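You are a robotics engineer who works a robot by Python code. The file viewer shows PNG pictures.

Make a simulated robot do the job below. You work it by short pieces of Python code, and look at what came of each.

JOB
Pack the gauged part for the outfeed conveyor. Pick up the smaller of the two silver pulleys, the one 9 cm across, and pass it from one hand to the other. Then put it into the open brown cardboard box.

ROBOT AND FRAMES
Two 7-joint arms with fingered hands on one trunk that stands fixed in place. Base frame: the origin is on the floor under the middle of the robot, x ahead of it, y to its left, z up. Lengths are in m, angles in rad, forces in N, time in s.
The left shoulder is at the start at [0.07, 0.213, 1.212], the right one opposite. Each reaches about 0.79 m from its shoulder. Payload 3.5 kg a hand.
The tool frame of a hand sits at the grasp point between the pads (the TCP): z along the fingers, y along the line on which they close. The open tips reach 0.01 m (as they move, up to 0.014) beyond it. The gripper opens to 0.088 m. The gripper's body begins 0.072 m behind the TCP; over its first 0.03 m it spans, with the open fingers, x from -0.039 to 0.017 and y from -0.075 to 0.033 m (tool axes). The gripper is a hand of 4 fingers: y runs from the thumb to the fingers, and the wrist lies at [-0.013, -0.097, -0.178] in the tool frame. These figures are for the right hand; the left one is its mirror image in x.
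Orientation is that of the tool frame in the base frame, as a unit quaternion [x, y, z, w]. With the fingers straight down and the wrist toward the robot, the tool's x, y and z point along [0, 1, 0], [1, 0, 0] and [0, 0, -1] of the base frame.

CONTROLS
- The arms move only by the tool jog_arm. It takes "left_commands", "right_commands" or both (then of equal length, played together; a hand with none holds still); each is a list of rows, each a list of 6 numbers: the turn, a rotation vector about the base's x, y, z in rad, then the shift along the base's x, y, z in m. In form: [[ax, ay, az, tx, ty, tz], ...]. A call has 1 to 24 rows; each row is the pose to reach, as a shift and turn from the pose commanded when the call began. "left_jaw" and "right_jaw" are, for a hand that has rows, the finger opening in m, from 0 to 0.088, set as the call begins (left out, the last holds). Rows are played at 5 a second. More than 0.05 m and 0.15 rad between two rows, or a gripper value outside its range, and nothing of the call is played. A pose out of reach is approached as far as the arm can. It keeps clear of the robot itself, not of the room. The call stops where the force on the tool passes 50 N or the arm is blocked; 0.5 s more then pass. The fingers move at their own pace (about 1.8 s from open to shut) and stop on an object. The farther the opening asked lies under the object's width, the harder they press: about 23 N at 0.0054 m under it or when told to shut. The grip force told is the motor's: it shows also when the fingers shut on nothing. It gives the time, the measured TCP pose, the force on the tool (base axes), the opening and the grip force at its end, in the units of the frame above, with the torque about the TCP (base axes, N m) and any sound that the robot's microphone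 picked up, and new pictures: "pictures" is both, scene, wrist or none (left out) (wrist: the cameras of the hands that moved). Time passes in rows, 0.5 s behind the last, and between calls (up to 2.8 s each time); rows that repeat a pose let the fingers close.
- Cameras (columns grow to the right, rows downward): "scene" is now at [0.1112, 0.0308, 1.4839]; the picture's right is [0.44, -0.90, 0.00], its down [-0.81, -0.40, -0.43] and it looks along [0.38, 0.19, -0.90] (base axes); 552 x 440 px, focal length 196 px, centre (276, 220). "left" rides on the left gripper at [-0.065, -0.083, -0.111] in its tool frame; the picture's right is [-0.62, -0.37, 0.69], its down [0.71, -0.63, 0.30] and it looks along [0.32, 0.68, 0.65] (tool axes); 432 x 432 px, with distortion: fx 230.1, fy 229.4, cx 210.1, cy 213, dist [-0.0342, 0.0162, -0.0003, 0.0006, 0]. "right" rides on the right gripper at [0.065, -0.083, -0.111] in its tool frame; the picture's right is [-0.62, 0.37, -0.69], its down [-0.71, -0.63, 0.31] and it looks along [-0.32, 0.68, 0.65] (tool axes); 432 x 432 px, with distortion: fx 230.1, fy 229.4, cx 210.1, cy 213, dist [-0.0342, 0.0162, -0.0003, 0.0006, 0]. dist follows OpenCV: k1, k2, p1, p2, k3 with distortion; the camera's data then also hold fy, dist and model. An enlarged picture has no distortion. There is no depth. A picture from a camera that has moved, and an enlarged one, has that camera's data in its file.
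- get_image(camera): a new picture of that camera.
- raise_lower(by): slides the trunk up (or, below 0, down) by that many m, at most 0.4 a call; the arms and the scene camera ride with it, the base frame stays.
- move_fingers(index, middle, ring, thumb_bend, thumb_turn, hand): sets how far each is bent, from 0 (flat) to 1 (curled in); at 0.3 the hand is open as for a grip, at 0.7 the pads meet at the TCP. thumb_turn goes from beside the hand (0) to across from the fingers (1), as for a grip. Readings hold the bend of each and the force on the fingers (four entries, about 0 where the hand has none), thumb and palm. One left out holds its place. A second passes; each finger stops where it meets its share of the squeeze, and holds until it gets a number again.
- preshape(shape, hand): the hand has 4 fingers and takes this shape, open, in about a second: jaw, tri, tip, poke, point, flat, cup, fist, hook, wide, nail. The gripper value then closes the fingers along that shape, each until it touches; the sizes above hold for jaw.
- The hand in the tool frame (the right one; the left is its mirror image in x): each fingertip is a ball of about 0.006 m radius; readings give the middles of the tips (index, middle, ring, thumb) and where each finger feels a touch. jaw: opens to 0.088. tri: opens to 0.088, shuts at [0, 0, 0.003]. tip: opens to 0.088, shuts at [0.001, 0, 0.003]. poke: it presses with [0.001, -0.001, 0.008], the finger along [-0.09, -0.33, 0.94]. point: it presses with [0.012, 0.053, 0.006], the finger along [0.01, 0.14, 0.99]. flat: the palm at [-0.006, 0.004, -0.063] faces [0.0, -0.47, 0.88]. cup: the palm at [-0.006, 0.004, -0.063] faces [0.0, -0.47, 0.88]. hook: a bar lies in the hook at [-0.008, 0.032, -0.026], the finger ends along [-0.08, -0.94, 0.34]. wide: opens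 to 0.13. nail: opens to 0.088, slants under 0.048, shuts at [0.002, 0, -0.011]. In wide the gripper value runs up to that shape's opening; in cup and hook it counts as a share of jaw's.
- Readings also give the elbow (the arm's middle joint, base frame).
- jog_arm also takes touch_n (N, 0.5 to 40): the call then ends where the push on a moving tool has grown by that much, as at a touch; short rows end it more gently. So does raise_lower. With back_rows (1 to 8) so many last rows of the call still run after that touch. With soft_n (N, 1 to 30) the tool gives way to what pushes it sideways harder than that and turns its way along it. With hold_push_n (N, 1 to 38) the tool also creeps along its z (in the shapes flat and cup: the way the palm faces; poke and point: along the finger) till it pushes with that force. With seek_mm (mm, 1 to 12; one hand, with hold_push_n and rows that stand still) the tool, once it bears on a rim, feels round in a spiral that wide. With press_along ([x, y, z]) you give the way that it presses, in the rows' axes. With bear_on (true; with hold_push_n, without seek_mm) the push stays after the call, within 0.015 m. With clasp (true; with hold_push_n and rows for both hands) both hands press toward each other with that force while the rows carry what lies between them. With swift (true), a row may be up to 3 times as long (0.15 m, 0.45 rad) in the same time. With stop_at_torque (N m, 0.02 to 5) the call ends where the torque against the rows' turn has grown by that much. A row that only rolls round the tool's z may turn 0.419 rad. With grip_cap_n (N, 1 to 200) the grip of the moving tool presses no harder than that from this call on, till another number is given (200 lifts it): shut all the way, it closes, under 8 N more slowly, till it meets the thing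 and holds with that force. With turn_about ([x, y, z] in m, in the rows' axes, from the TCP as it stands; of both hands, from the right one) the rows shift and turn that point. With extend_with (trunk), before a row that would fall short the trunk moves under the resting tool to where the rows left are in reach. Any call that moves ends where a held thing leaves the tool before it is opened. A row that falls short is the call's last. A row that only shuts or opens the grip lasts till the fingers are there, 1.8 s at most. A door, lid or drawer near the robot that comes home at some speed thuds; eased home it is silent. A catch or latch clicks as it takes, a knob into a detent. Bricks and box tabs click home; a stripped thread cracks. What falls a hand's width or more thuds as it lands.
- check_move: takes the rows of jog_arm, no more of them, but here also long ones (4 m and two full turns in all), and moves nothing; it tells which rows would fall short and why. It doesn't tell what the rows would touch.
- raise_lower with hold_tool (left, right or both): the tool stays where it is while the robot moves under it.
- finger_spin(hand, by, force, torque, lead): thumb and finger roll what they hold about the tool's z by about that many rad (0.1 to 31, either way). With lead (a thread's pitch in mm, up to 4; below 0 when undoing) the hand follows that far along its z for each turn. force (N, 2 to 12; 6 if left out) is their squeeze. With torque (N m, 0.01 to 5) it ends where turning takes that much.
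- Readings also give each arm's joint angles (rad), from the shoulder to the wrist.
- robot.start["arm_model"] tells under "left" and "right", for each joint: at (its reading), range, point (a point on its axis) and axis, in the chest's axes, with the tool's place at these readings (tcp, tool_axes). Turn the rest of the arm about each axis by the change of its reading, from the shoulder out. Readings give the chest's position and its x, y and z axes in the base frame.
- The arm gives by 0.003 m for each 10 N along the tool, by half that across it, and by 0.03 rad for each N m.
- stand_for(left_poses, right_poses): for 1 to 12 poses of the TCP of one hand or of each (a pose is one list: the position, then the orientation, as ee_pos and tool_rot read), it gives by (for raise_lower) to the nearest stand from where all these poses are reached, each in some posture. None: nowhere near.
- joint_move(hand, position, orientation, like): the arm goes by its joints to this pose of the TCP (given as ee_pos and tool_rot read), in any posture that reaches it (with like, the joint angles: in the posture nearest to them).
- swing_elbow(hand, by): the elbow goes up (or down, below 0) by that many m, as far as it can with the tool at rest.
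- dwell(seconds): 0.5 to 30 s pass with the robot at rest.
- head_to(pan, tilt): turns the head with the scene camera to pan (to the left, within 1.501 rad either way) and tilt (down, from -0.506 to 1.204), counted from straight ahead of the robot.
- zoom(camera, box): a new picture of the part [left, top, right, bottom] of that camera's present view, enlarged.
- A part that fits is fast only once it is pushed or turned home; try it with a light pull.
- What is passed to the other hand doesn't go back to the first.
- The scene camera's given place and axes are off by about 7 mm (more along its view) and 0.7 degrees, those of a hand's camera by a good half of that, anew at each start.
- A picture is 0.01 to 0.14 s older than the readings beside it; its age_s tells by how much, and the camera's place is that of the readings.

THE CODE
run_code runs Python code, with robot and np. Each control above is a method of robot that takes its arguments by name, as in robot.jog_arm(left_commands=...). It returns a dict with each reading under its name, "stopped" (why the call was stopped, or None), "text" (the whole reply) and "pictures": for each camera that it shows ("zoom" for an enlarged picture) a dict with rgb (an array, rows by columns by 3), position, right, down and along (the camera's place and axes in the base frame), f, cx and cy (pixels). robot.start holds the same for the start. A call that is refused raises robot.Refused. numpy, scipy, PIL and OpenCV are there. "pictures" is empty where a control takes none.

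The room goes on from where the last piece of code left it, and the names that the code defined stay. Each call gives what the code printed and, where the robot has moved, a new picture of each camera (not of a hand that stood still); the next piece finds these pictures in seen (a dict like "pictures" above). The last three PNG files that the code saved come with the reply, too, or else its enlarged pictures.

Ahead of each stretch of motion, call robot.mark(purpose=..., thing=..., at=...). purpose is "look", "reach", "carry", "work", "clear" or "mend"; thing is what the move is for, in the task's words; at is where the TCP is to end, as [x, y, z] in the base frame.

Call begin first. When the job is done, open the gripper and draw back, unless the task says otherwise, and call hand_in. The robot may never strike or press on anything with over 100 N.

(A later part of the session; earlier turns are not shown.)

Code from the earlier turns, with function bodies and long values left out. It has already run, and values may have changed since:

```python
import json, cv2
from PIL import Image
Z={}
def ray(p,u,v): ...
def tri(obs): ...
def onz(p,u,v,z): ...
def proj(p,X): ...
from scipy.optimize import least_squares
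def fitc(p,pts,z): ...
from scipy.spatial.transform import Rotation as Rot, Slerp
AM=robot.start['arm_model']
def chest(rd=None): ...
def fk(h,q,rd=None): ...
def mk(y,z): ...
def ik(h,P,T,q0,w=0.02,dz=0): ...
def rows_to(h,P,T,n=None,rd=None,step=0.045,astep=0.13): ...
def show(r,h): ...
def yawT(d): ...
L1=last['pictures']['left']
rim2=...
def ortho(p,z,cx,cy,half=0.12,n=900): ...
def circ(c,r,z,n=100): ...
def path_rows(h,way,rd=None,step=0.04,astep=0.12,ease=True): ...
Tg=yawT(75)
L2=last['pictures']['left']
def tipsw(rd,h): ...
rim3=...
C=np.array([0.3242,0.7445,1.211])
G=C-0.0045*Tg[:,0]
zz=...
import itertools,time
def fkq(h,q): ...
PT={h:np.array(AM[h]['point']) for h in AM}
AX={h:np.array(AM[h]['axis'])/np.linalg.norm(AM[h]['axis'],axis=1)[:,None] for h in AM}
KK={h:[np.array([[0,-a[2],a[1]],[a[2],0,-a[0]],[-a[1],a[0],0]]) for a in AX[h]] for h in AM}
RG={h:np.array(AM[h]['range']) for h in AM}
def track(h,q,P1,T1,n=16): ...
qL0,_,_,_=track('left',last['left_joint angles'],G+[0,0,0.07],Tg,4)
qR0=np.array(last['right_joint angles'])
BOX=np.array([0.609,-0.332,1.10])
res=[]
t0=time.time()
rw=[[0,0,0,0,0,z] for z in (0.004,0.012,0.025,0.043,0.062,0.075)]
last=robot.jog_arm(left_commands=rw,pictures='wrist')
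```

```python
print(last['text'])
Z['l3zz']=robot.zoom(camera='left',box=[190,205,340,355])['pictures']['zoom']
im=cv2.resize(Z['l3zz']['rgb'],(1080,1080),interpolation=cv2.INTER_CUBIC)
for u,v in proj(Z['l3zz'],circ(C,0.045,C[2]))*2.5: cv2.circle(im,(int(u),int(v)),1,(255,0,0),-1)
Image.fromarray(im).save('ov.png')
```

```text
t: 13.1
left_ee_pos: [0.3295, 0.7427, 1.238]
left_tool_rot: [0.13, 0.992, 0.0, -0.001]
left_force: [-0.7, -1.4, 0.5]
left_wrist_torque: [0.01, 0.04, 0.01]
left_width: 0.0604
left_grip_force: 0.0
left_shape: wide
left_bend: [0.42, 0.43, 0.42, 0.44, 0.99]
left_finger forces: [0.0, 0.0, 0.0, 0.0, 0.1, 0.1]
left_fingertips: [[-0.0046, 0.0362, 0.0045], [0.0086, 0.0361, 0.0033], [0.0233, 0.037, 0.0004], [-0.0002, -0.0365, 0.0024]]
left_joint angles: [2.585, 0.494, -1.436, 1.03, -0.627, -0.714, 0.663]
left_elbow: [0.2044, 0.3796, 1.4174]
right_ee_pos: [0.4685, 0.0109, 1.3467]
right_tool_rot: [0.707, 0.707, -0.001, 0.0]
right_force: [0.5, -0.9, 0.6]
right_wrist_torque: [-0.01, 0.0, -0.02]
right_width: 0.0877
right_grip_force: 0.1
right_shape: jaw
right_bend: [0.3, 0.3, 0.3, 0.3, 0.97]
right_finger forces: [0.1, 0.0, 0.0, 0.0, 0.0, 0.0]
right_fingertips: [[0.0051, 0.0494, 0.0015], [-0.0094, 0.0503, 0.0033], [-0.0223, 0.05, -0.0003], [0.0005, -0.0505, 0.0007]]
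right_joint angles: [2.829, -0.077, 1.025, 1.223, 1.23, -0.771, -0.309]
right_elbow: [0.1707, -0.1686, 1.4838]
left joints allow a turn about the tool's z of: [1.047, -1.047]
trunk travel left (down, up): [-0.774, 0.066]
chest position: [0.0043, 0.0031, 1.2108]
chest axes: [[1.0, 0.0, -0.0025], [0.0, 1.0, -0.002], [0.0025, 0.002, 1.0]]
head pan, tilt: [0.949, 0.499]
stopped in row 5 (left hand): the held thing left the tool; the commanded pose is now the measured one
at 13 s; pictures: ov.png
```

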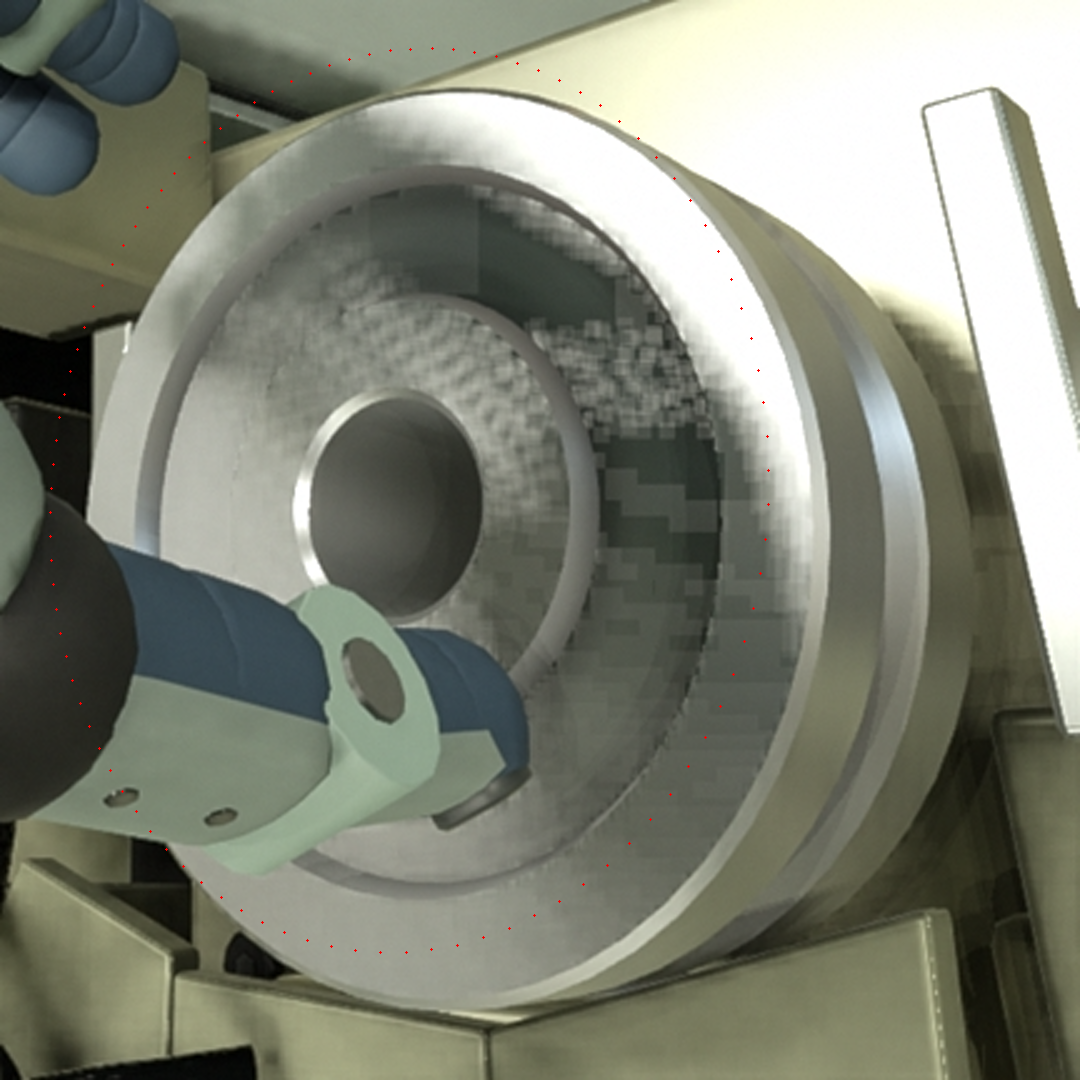

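```python
def fit3(p,pts,R=0.045,x0=None,tilt=False):
    rays=[ray(p,u,v) for u,v in pts]
    def f(q):
        n=np.array([q[3],q[4],1.]) if tilt else np.array([0,0,1.]);n/=np.linalg.norm(n)
        return [np.linalg.norm(o+d*((q[:3]-o)@n)/(d@n)-q[:3])-R for o,d in rays]
    r=least_squares(f,[*(x0 if x0 is not None else C)]+([0,0] if tilt else []));return r.x,np.abs(r.fun).max()
rim4=np.array([(88,510),(105,390),(160,270),(240,172),(340,112),(450,89),(560,105),(660,157),(750,255),(808,380),(830,520),(822,640),(790,760),(730,870),(640,958),(520,1004),(430,1008),(330,985),(240,922)])/2.5
print('now',fit3(Z['l3zz'],rim4),fit3(Z['l3zz'],rim4,tilt=True))
rim5=np.array([(203,315),(240,245),(300,190),(375,166),(440,180),(495,230),(533,305),(547,390),(538,480),(505,565),(340,676),(280,665),(225,620)])/2
print('grasp',fit3(zz,rim5),fit3(zz,rim5,tilt=True))
print('before',fit3(Z['l2z'],rim3),fit3(Z['l2z'],rim3,tilt=True))
print('before1',fit3(Z['l1zz'],rim2),fit3(Z['l1zz'],rim2,tilt=True))
Xg=fit3(zz,rim5)[0];print('in tool at grasp',Tg.T@(Xg-np.array([0.3285,0.7423,1.2031])))
Z['l3f']=robot.zoom(camera='left',box=[100,150,300,350])['pictures']['zoom']
im=cv2.resize(Z['l3f']['rgb'],(1080,1080),interpolation=cv2.INTER_CUBIC)
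for X in tipsw(last,'left'):
    p=Z['l3f'];u,v=proj(p,X)[0]*2.5;d=(X-p['position'])@p['along'];print(u,v,0.006/d*p['f']*2.5)
    cv2.circle(im,(int(u),int(v)),int(0.006/d*p['f']*2.5),(255,0,0),1)
Image.fromarray(im).save('ov.png')
```

```text
now (array([0.3233, 0.7388, 1.2086]), np.float64(0.0007414792527277586)) (array([ 0.3228,  0.7391,  1.2075, -0.0159, -0.0269]), np.float64(0.00037536337291790844))
grasp (array([0.3236, 0.7438, 1.2086]), np.float64(0.0008245754820662282)) (array([ 0.3231,  0.7437,  1.208 , -0.0232, -0.0196]), np.float64(0.0005636842291818558))
before (array([0.3241, 0.7448, 1.2103]), np.float64(0.0003952825172129429)) (array([0.3241, 0.7448, 1.2103, 0.0028, 0.0017]), np.float64(0.00038458143654641896))
before1 (array([0.3243, 0.7467, 1.2089]), np.float64(0.0004599398003543448)) (array([ 0.3243,  0.7469,  1.2086,  0.0058, -0.0027]), np.float64(0.00045239060264026104))
in tool at grasp [ 0.0052  0.0001 -0.0055]
584.1286983343001 374.8849090228503 41.72188690552781
522.9491216338633 436.4641403163945 40.93464483313214
447.4936863760417 495.2010882178848 40.16573236370215
800.3376448422725 856.9247382535123 58.16073869874807
at 13 s; pictures: ov.png
```

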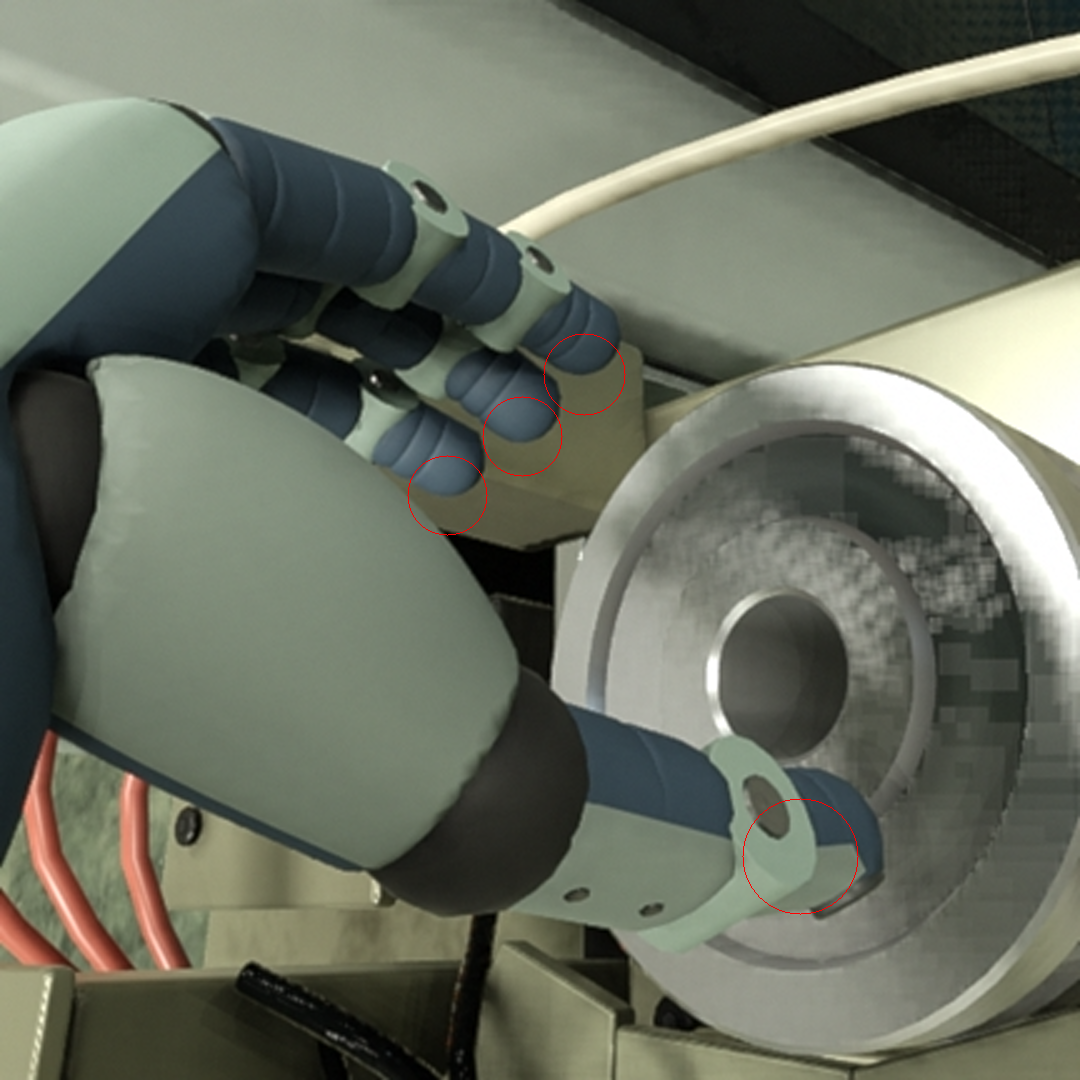

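```python
g=robot.get_image(camera='left');print(g.keys())
def toolplane(p,u,v,pos,T,x):
    o,d=ray(p,u,v);o=T.T@(o-pos);d=T.T@d;return o+d*(x-o[0])/d[0]
posg=np.array([0.3285,0.7423,1.2031]);Tq=Rot.from_quat([0.131,0.991,-0.001,0]).as_matrix()
for n,u,v,x in [('thumb disc',457,568,-0.008),('thumb mcp',255,520,0),('thumb tip',515,640,0),('idx dip',283,163,-0.011),('idx pip',216,133,-0.012)]:
    print(n,toolplane(zz,u/2,v/2,posg,Tq,x))
for n,u,v in [('pad edge1',330,478),('pad edge2',420,520),('pad edge3',492,572),('pad edge4',535,600),('back1',275,605),('back2',370,655),('back3',420,668),('back4',500,692)]:
    print(n,toolplane(zz,u/2,v/2,posg,Tq,0))
p=robot.start['pictures']['scene']
# side view of the right hand (jaw, 0.088) from the scene camera at the start and from the left hand camera
Image.fromarray(zz['rgb']).resize((1296,1296),Image.LANCZOS).crop((200,100,1100,1150)).save('ov.png')
print(proj(last['pictures']['left'],last['right_ee_pos']))
```

```text
dict_keys(['stopped', 'text', 'taken', 'pictures'])
thumb disc [-0.008  -0.0426 -0.014 ]
thumb mcp [ 0.     -0.0317 -0.0395]
thumb tip [ 0.     -0.0485  0.0049]
idx dip [-0.011   0.0539 -0.0044]
idx pip [-0.012   0.0501 -0.0256]
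pad edge1 [ 0.     -0.0232 -0.0211]
pad edge2 [ 0.     -0.029  -0.0036]
pad edge3 [ 0.     -0.0375  0.0089]
pad edge4 [ 0.     -0.0422  0.0171]
back1 [ 0.     -0.043  -0.0411]
back2 [ 0.     -0.0494 -0.0283]
back3 [ 0.     -0.0514 -0.02  ]
back4 [ 0.     -0.0553 -0.0055]
[[ 33.4047 125.4953]]
at 13 s; pictures: ov.png
```

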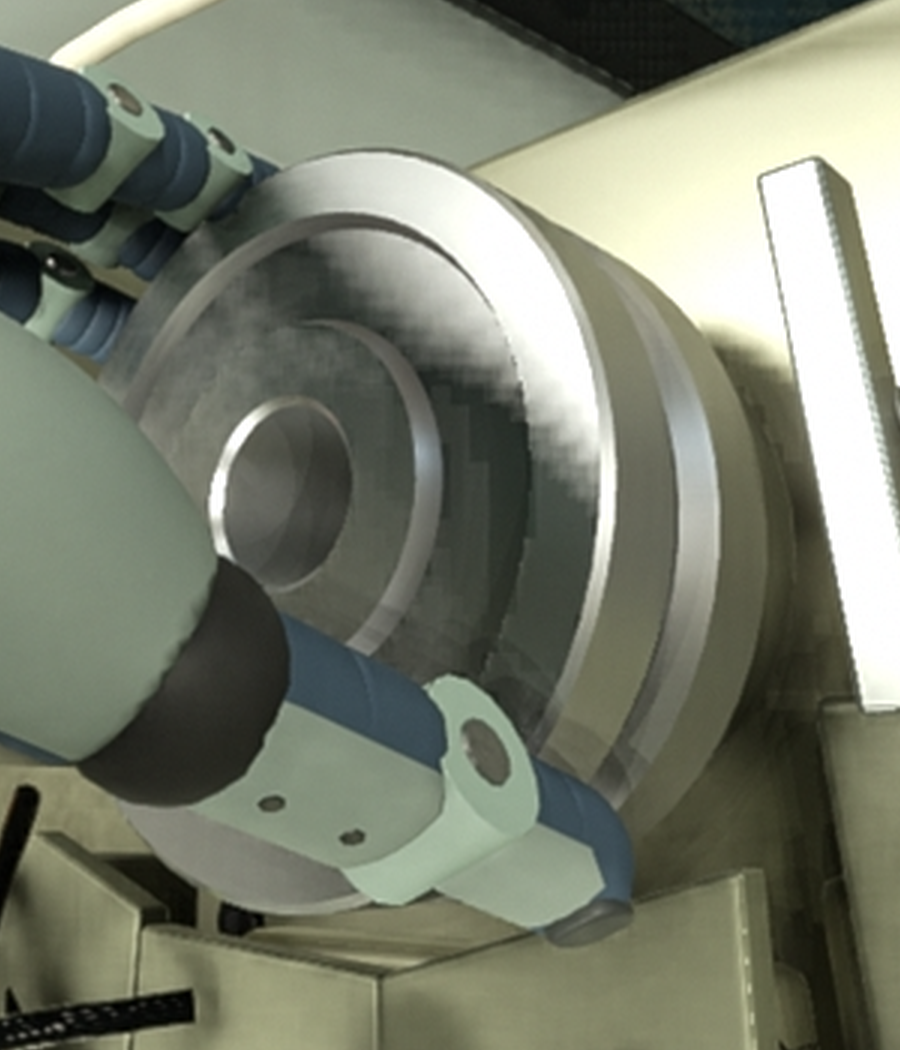

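```python
print(robot.check_move(left_commands=[[0]*6])['text'])
posn=np.array(last['left_ee_pos']);Tn=Rot.from_quat(last['left_tool_rot']).as_matrix()
Ln=robot.zoom(camera='left',box=[60,130,300,370])['pictures']['zoom']
def side(p,pos,T,x,n=560):
    ys=np.linspace(-0.09,0.09,n);zs=np.linspace(-0.075,0.025,int(n*0.1/0.18))
    Y,Zz=np.meshgrid(ys,zs);X=np.stack([np.full(Y.size,x),Y.ravel(),Zz.ravel()],1)@T.T+pos
    uv=proj(p,X).astype(np.float32)
    im=cv2.remap(p['rgb'],uv[:,0].reshape(Y.shape),uv[:,1].reshape(Y.shape),cv2.INTER_CUBIC)
    return im
def pose_from_cam(p):
    # tool pose from the hand camera's data (left)
    Rc=np.array([p['right'],p['down'],p['along']]).T
    Rt=Rcl
    T=Rc@Rt.T;return np.array(p['position'])-T@tcl,T
Rcl=Tn.T@np.array([Ln['right'],Ln['down'],Ln['along']]).T;tcl=Tn.T@(np.array(Ln['position'])-posn);print(tcl)
ims=[]
for p,tp in [(L1,[(0.0709,-0.0118),(-0.0706,-0.0131)]),(L2,[(0.0635,-0.0072),(-0.0654,-0.0077)]),(robot.start['pictures']['left'],[(0.0489,0.0026),(-0.0501,0.0006)]),(Ln,[(0.041,0.004),(-0.041,0.002)])]:
    pos,T=pose_from_cam(p);n=720;k=n/0.18
    a=side(p,pos,T,0,n);b=side(p,pos,T,-0.005,n);a[:,n//2+40:]=b[:,n//2+40:]
    a=np.ascontiguousarray(a)
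    for y,z in tp: cv2.circle(a,(int((y+0.09)*k),int((z+0.075)*k)),int(0.006*k),(255,0,0),1)
    ims.append(a)
Image.fromarray(np.vstack([np.hstack(ims[:2]),np.hstack(ims[2:])])).save('ov.png')
```

```text
every row is in reach
left fingertips at the last pose, as now bent (base frame): [[0.344, 0.78, 1.235], [0.331, 0.783, 1.235], [0.317, 0.788, 1.239], [0.319, 0.704, 1.235]]
[-0.0657 -0.0811 -0.1112]
at 13 s; pictures: scene, ov.png
```

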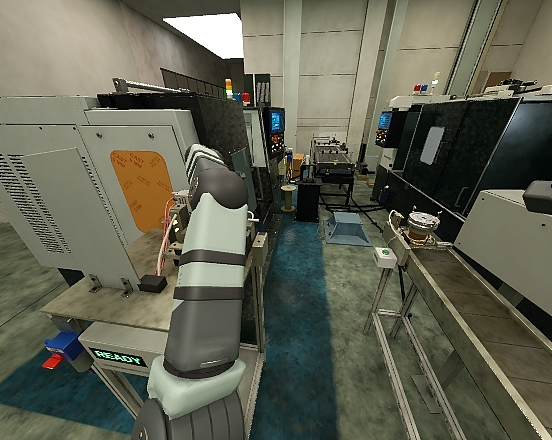

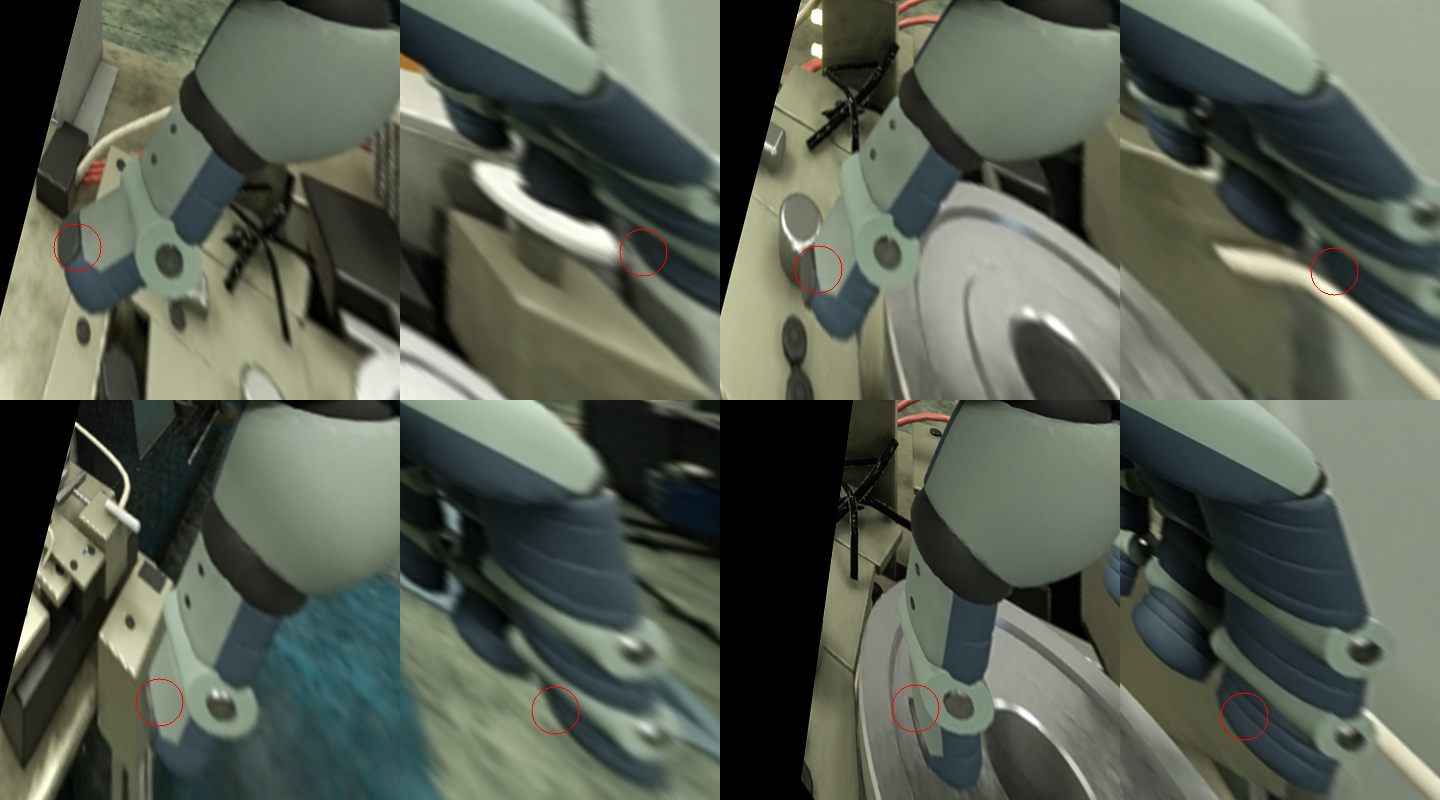

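```python
C2=np.array([0.3204,0.7382,1.2072])
ta=np.radians(4);yh=Tg[:,1];dn=np.array([0,0,-1.])
Tg2=mk(yh*np.cos(ta)+dn*np.sin(ta),dn*np.cos(ta)-yh*np.sin(ta))
G2=C2-0.003*Tg[:,0]-0.0105*yh;G2[2]=1.1955
print(G2)
robot.mark(purpose='mend',thing='the smaller silver pulley',at=list(map(float,G2)))
full=np.array(rows_to('left',G2,Tg2,n=1)[0])
rw=[list(map(float,np.r_[full[:5]*a,full[5]*b])) for a,b in [(0.3,0.04),(0.6,0.1),(0.85,0.18),(1,0.3),(1,0.45),(1,0.6),(1,0.75),(1,0.9),(1,1)]]
print(robot.check_move(left_commands=rw)['text'])
last=robot.jog_arm(left_commands=rw,left_jaw=0.127,touch_n=5,pictures='wrist');show(last,'left');print(last['left_bend'])
Z['l4']=robot.zoom(camera='left',box=[120,150,360,390])['pictures']['zoom']
im=cv2.resize(Z['l4']['rgb'],(864,864),interpolation=cv2.INTER_CUBIC)
for u,v in proj(Z['l4'],circ([0.3232,0.739],0.045,1.2082))*2: cv2.circle(im,(int(u),int(v)),1,(255,0,0),-1)
Image.fromarray(im).save('ov.png');print(tipsw(last,'left'))
```

```text
[0.3206 0.7273 1.1955]
every row is in reach
left fingertips at the last pose, as now bent (base frame): [[0.335, 0.764, 1.19], [0.322, 0.767, 1.19], [0.308, 0.772, 1.193], [0.31, 0.689, 1.196]]
left pos [0.3211, 0.728, 1.1949] rot [0.129, 0.991, -0.033, -0.003] F [0.3, 0.6, -0.4] M [0.0, 0.0, -0.01] w 0.1272 grip 0.0 
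  q [2.545, 0.469, -1.429, 1.18, -0.634, -0.637, 0.639] elbow [0.2151, 0.3697, 1.4178] ff [0.0, 0.0, 0.0, 0.1, 0.0, 0.0] 
  tips [[-0.0052, 0.0692, -0.011], [0.0089, 0.0695, -0.0096], [0.0223, 0.0698, -0.013], [-0.0001, -0.0691, -0.012]] stopped None t 15.7 chest [0.0043, 0.0035, 1.2108]
[0.14, 0.16, 0.13, 0.0, 1.0]
[[0.344  0.7941 1.2013]
 [0.3304 0.7979 1.1999]
 [0.3176 0.8019 1.2032]
 [0.3037 0.6621 1.2114]]
at 16 s; pictures: scene, left, ov.png
```

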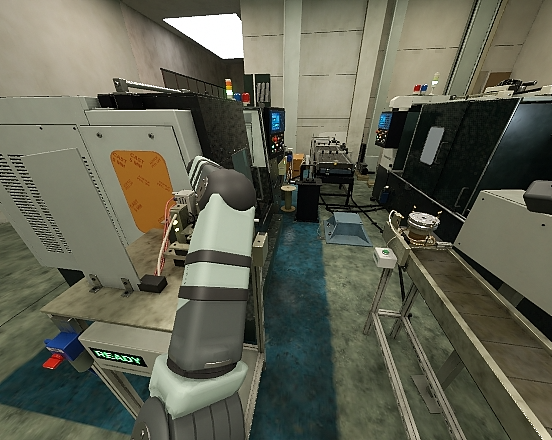

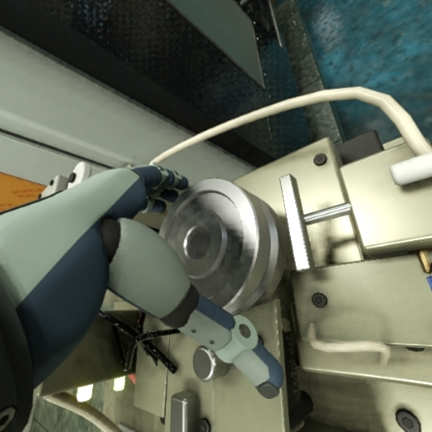

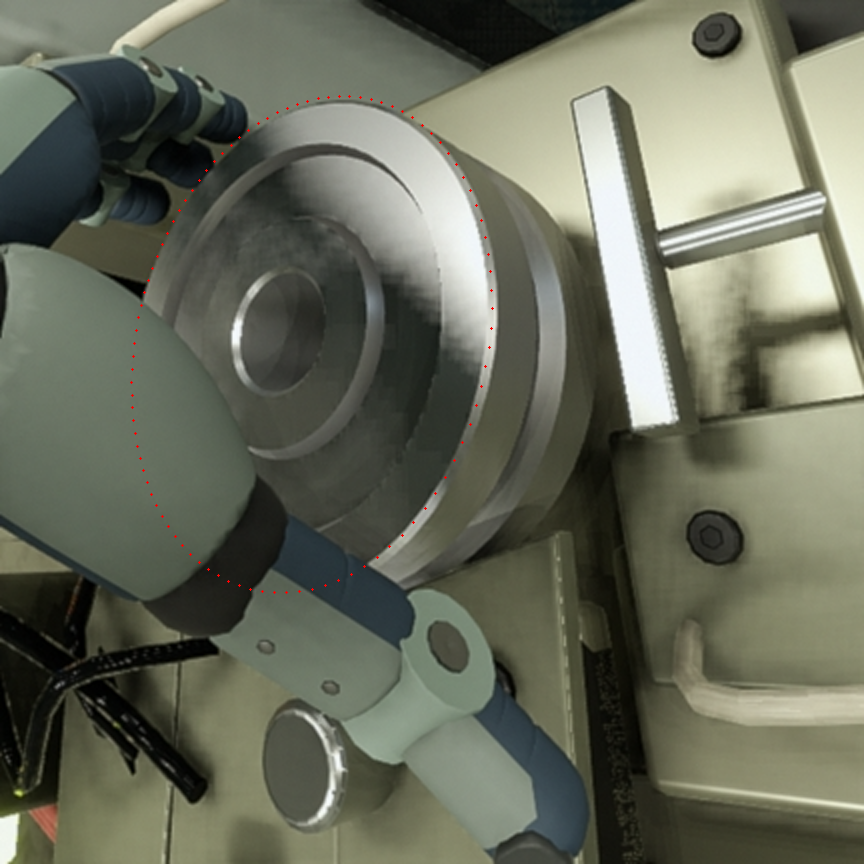

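```python
last=robot.move_fingers(index=0.30,middle=0.30,ring=0.32,thumb_bend=0.62,hand='left');show(last,'left');print(last['left_bend'],last.get('left_touch'))
Z['l5']=robot.zoom(camera='left',box=[120,150,360,390])['pictures']['zoom']
Image.fromarray(Z['l5']['rgb']).resize((864,864),Image.LANCZOS).save('ov.png');print(tipsw(last,'left'))
```

```text
left pos [0.3215, 0.7281, 1.1975] rot [0.13, 0.991, -0.026, -0.002] F [0.1, 0.4, 2.8] M [0.39, -0.09, 0.02] w 0.089 grip 17.4 
  q [2.543, 0.463, -1.433, 1.187, -0.63, -0.625, 0.637] elbow [0.2157, 0.3675, 1.416] ff [6.5, 5.5, 5.7, 0.1, 17.0, 0.0] 
  tips [[-0.0066, 0.0641, -0.005], [0.0103, 0.0591, 0.0013], [0.0238, 0.055, -0.0019], [0.0121, -0.0384, 0.002]] stopped None t 17.0 chest [0.0029, 0.002, 1.2114]
[0.17, 0.24, 0.27, 0.33, 1.0] [[-0.0055, 0.053, -0.0137], [0.0093, 0.0548, 0.0009], [0.0217, 0.0508, -0.0042], [0.0089, -0.0345, -0.0083]]
[[0.3444 0.7885 1.1992]
 [0.3268 0.7877 1.1931]
 [0.3127 0.7874 1.1965]
 [0.2999 0.6941 1.1975]]
at 17 s; pictures: scene, left, ov.png
```

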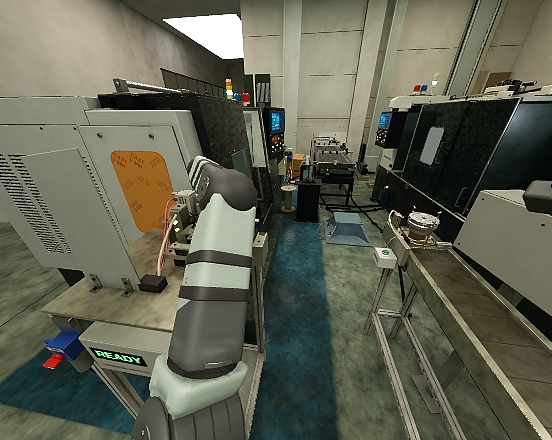

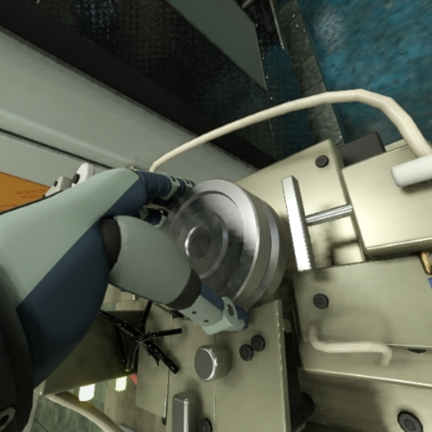

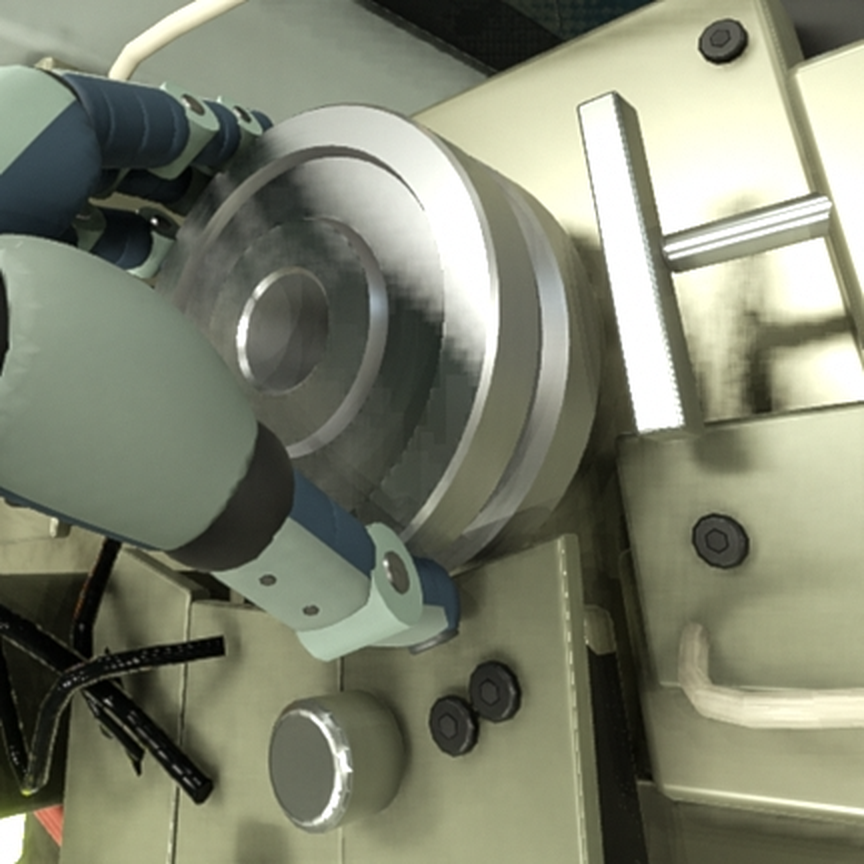

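```python
robot.mark(purpose='carry',thing='the smaller silver pulley',at=[0.3215,0.7295,1.211])
rw=[[0,0,0,0.0003*min(1,z/0.008),0.0012*min(1,z/0.008),z] for z in (0.002,0.005,0.008,0.012,0.016)]
last=robot.jog_arm(left_commands=rw,pictures='wrist');show(last,'left');print(last['left_bend'],last.get('left_touch'))
Z['l6']=robot.zoom(camera='left',box=[120,150,360,390])['pictures']['zoom']
Image.fromarray(Z['l6']['rgb']).resize((864,864),Image.LANCZOS).save('ov.png');print(tipsw(last,'left'))
```

```text
left pos [0.32, 0.7292, 1.2129] rot [0.129, 0.991, -0.033, -0.003] F [0.2, -0.1, -5.0] M [-0.05, -0.02, 0.01] w 0.0857 grip 15.9 
  q [2.58, 0.475, -1.433, 1.129, -0.637, -0.696, 0.642] elbow [0.2076, 0.3732, 1.4205] ff [4.2, 6.1, 5.8, 0.0, 16.1, 0.0] 
  tips [[-0.0063, 0.0603, -0.0027], [0.0096, 0.0577, 0.0006], [0.0245, 0.0537, -0.0009], [0.0121, -0.0384, 0.002]] stopped None t 18.8 chest [0.0039, 0.003, 1.2108]
[0.21, 0.24, 0.27, 0.35, 1.0] [[-0.0057, 0.0543, -0.0119], [0.0087, 0.0555, 0.0003], [0.0223, 0.0514, -0.0035], [0.0097, -0.0353, -0.0062]]
[[0.3415 0.7859 1.2116]
 [0.3255 0.7873 1.2085]
 [0.3101 0.7873 1.2102]
 [0.2985 0.6951 1.2134]]
at 19 s; pictures: scene, left, ov.png
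```

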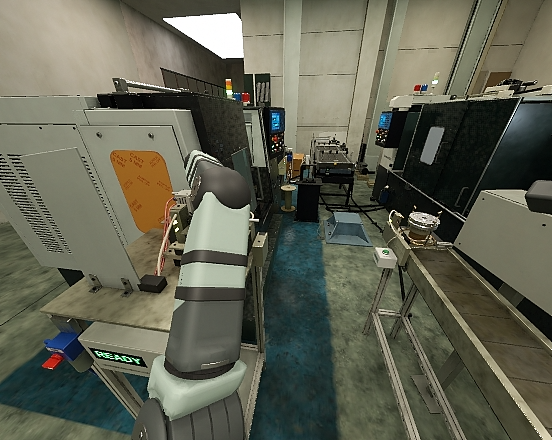

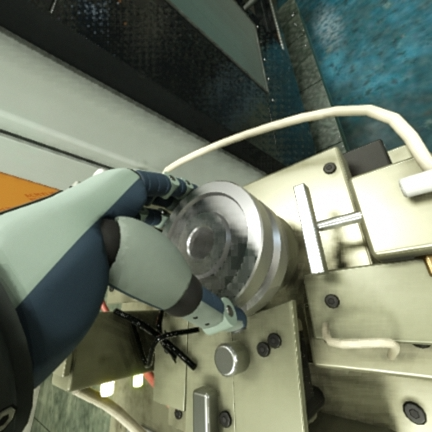

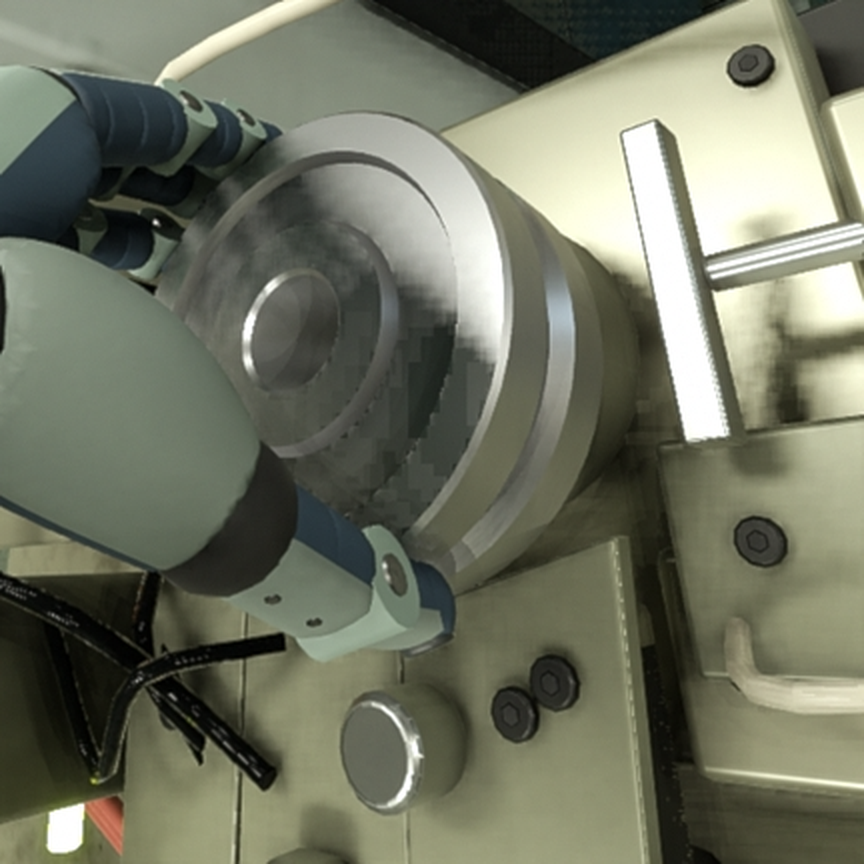

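```python
g=robot.zoom(camera='left',box=[120,150,360,390]);print(g['text'])
Z['l7']=g['pictures']['zoom']
a=Z['l6']['rgb'];b=Z['l7']['rgb']
Image.fromarray(np.hstack([cv2.resize(b,(864,864),interpolation=cv2.INTER_CUBIC),cv2.resize(np.clip(cv2.absdiff(a,b).astype(int)*4,0,255).astype(np.uint8),(864,864))])).save('ov.png')
print(robot.check_move(left_commands=[[0]*6])['text'])
```

```text
1.76 times; it has an f, cx and cy of its own
every row is in reach
left fingertips at the last pose, as now bent (base frame): [[0.342, 0.786, 1.211], [0.326, 0.787, 1.207], [0.311, 0.787, 1.21], [0.299, 0.695, 1.213]]
at 19 s; pictures: scene, ov.png
```

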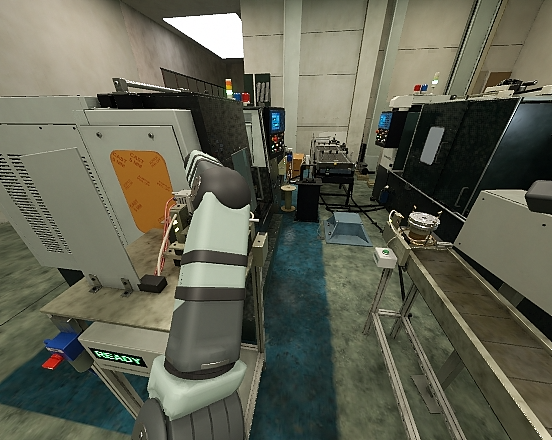

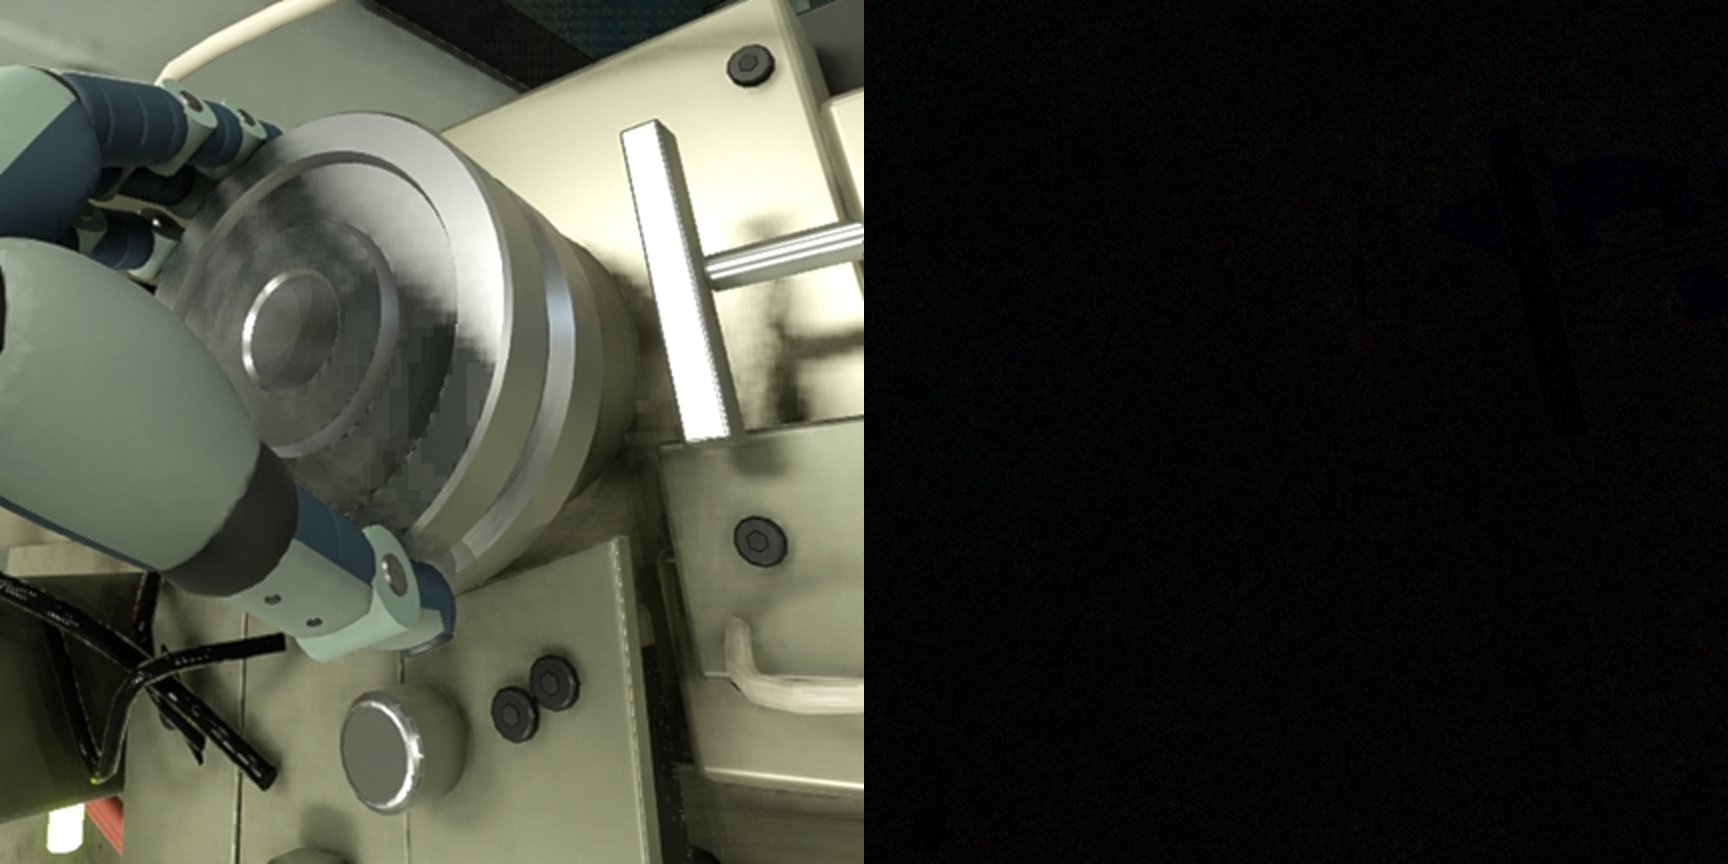

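```python
robot.mark(purpose='carry',thing='the smaller silver pulley',at=[0.32,0.729,1.263])
rw=[[0,0,0,0,0,z] for z in (0.003,0.009,0.017,0.026,0.035,0.043,0.048,0.05)]
last=robot.jog_arm(left_commands=rw,pictures='wrist');show(last,'left');print(last['left_bend'],last.get('left_touch'))
Z['l8']=robot.zoom(camera='left',box=[120,150,360,390])['pictures']['zoom']
a=Z['l7']['rgb'];b=Z['l8']['rgb']
Image.fromarray(np.hstack([cv2.resize(b,(864,864),interpolation=cv2.INTER_CUBIC),cv2.resize(cv2.addWeighted(a,0.5,b,0.5,0),(864,864),interpolation=cv2.INTER_CUBIC)])).save('ov.png')
```

```text
left pos [0.3211, 0.7294, 1.2632] rot [0.13, 0.991, -0.034, -0.004] F [-0.6, 0.3, -5.5] M [-0.02, 0.0, 0.01] w 0.0857 grip 16.1 
  q [2.669, 0.499, -1.412, 0.965, -0.634, -0.881, 0.654] elbow [0.1852, 0.3841, 1.4271] ff [4.1, 6.2, 5.8, 0.1, 16.0, 0.0] 
  tips [[-0.0063, 0.0603, -0.0027], [0.0096, 0.0577, 0.0006], [0.0245, 0.0537, -0.0009], [0.0121, -0.0384, 0.002]] stopped None t 20.7 chest [0.0038, 0.003, 1.2108]
[0.21, 0.24, 0.27, 0.35, 1.0] [[-0.0053, 0.0536, -0.0098], [0.0086, 0.0553, 0.0011], [0.022, 0.0513, -0.0038], [0.0094, -0.0345, -0.0061]]
at 21 s; pictures: scene, left, ov.png
```

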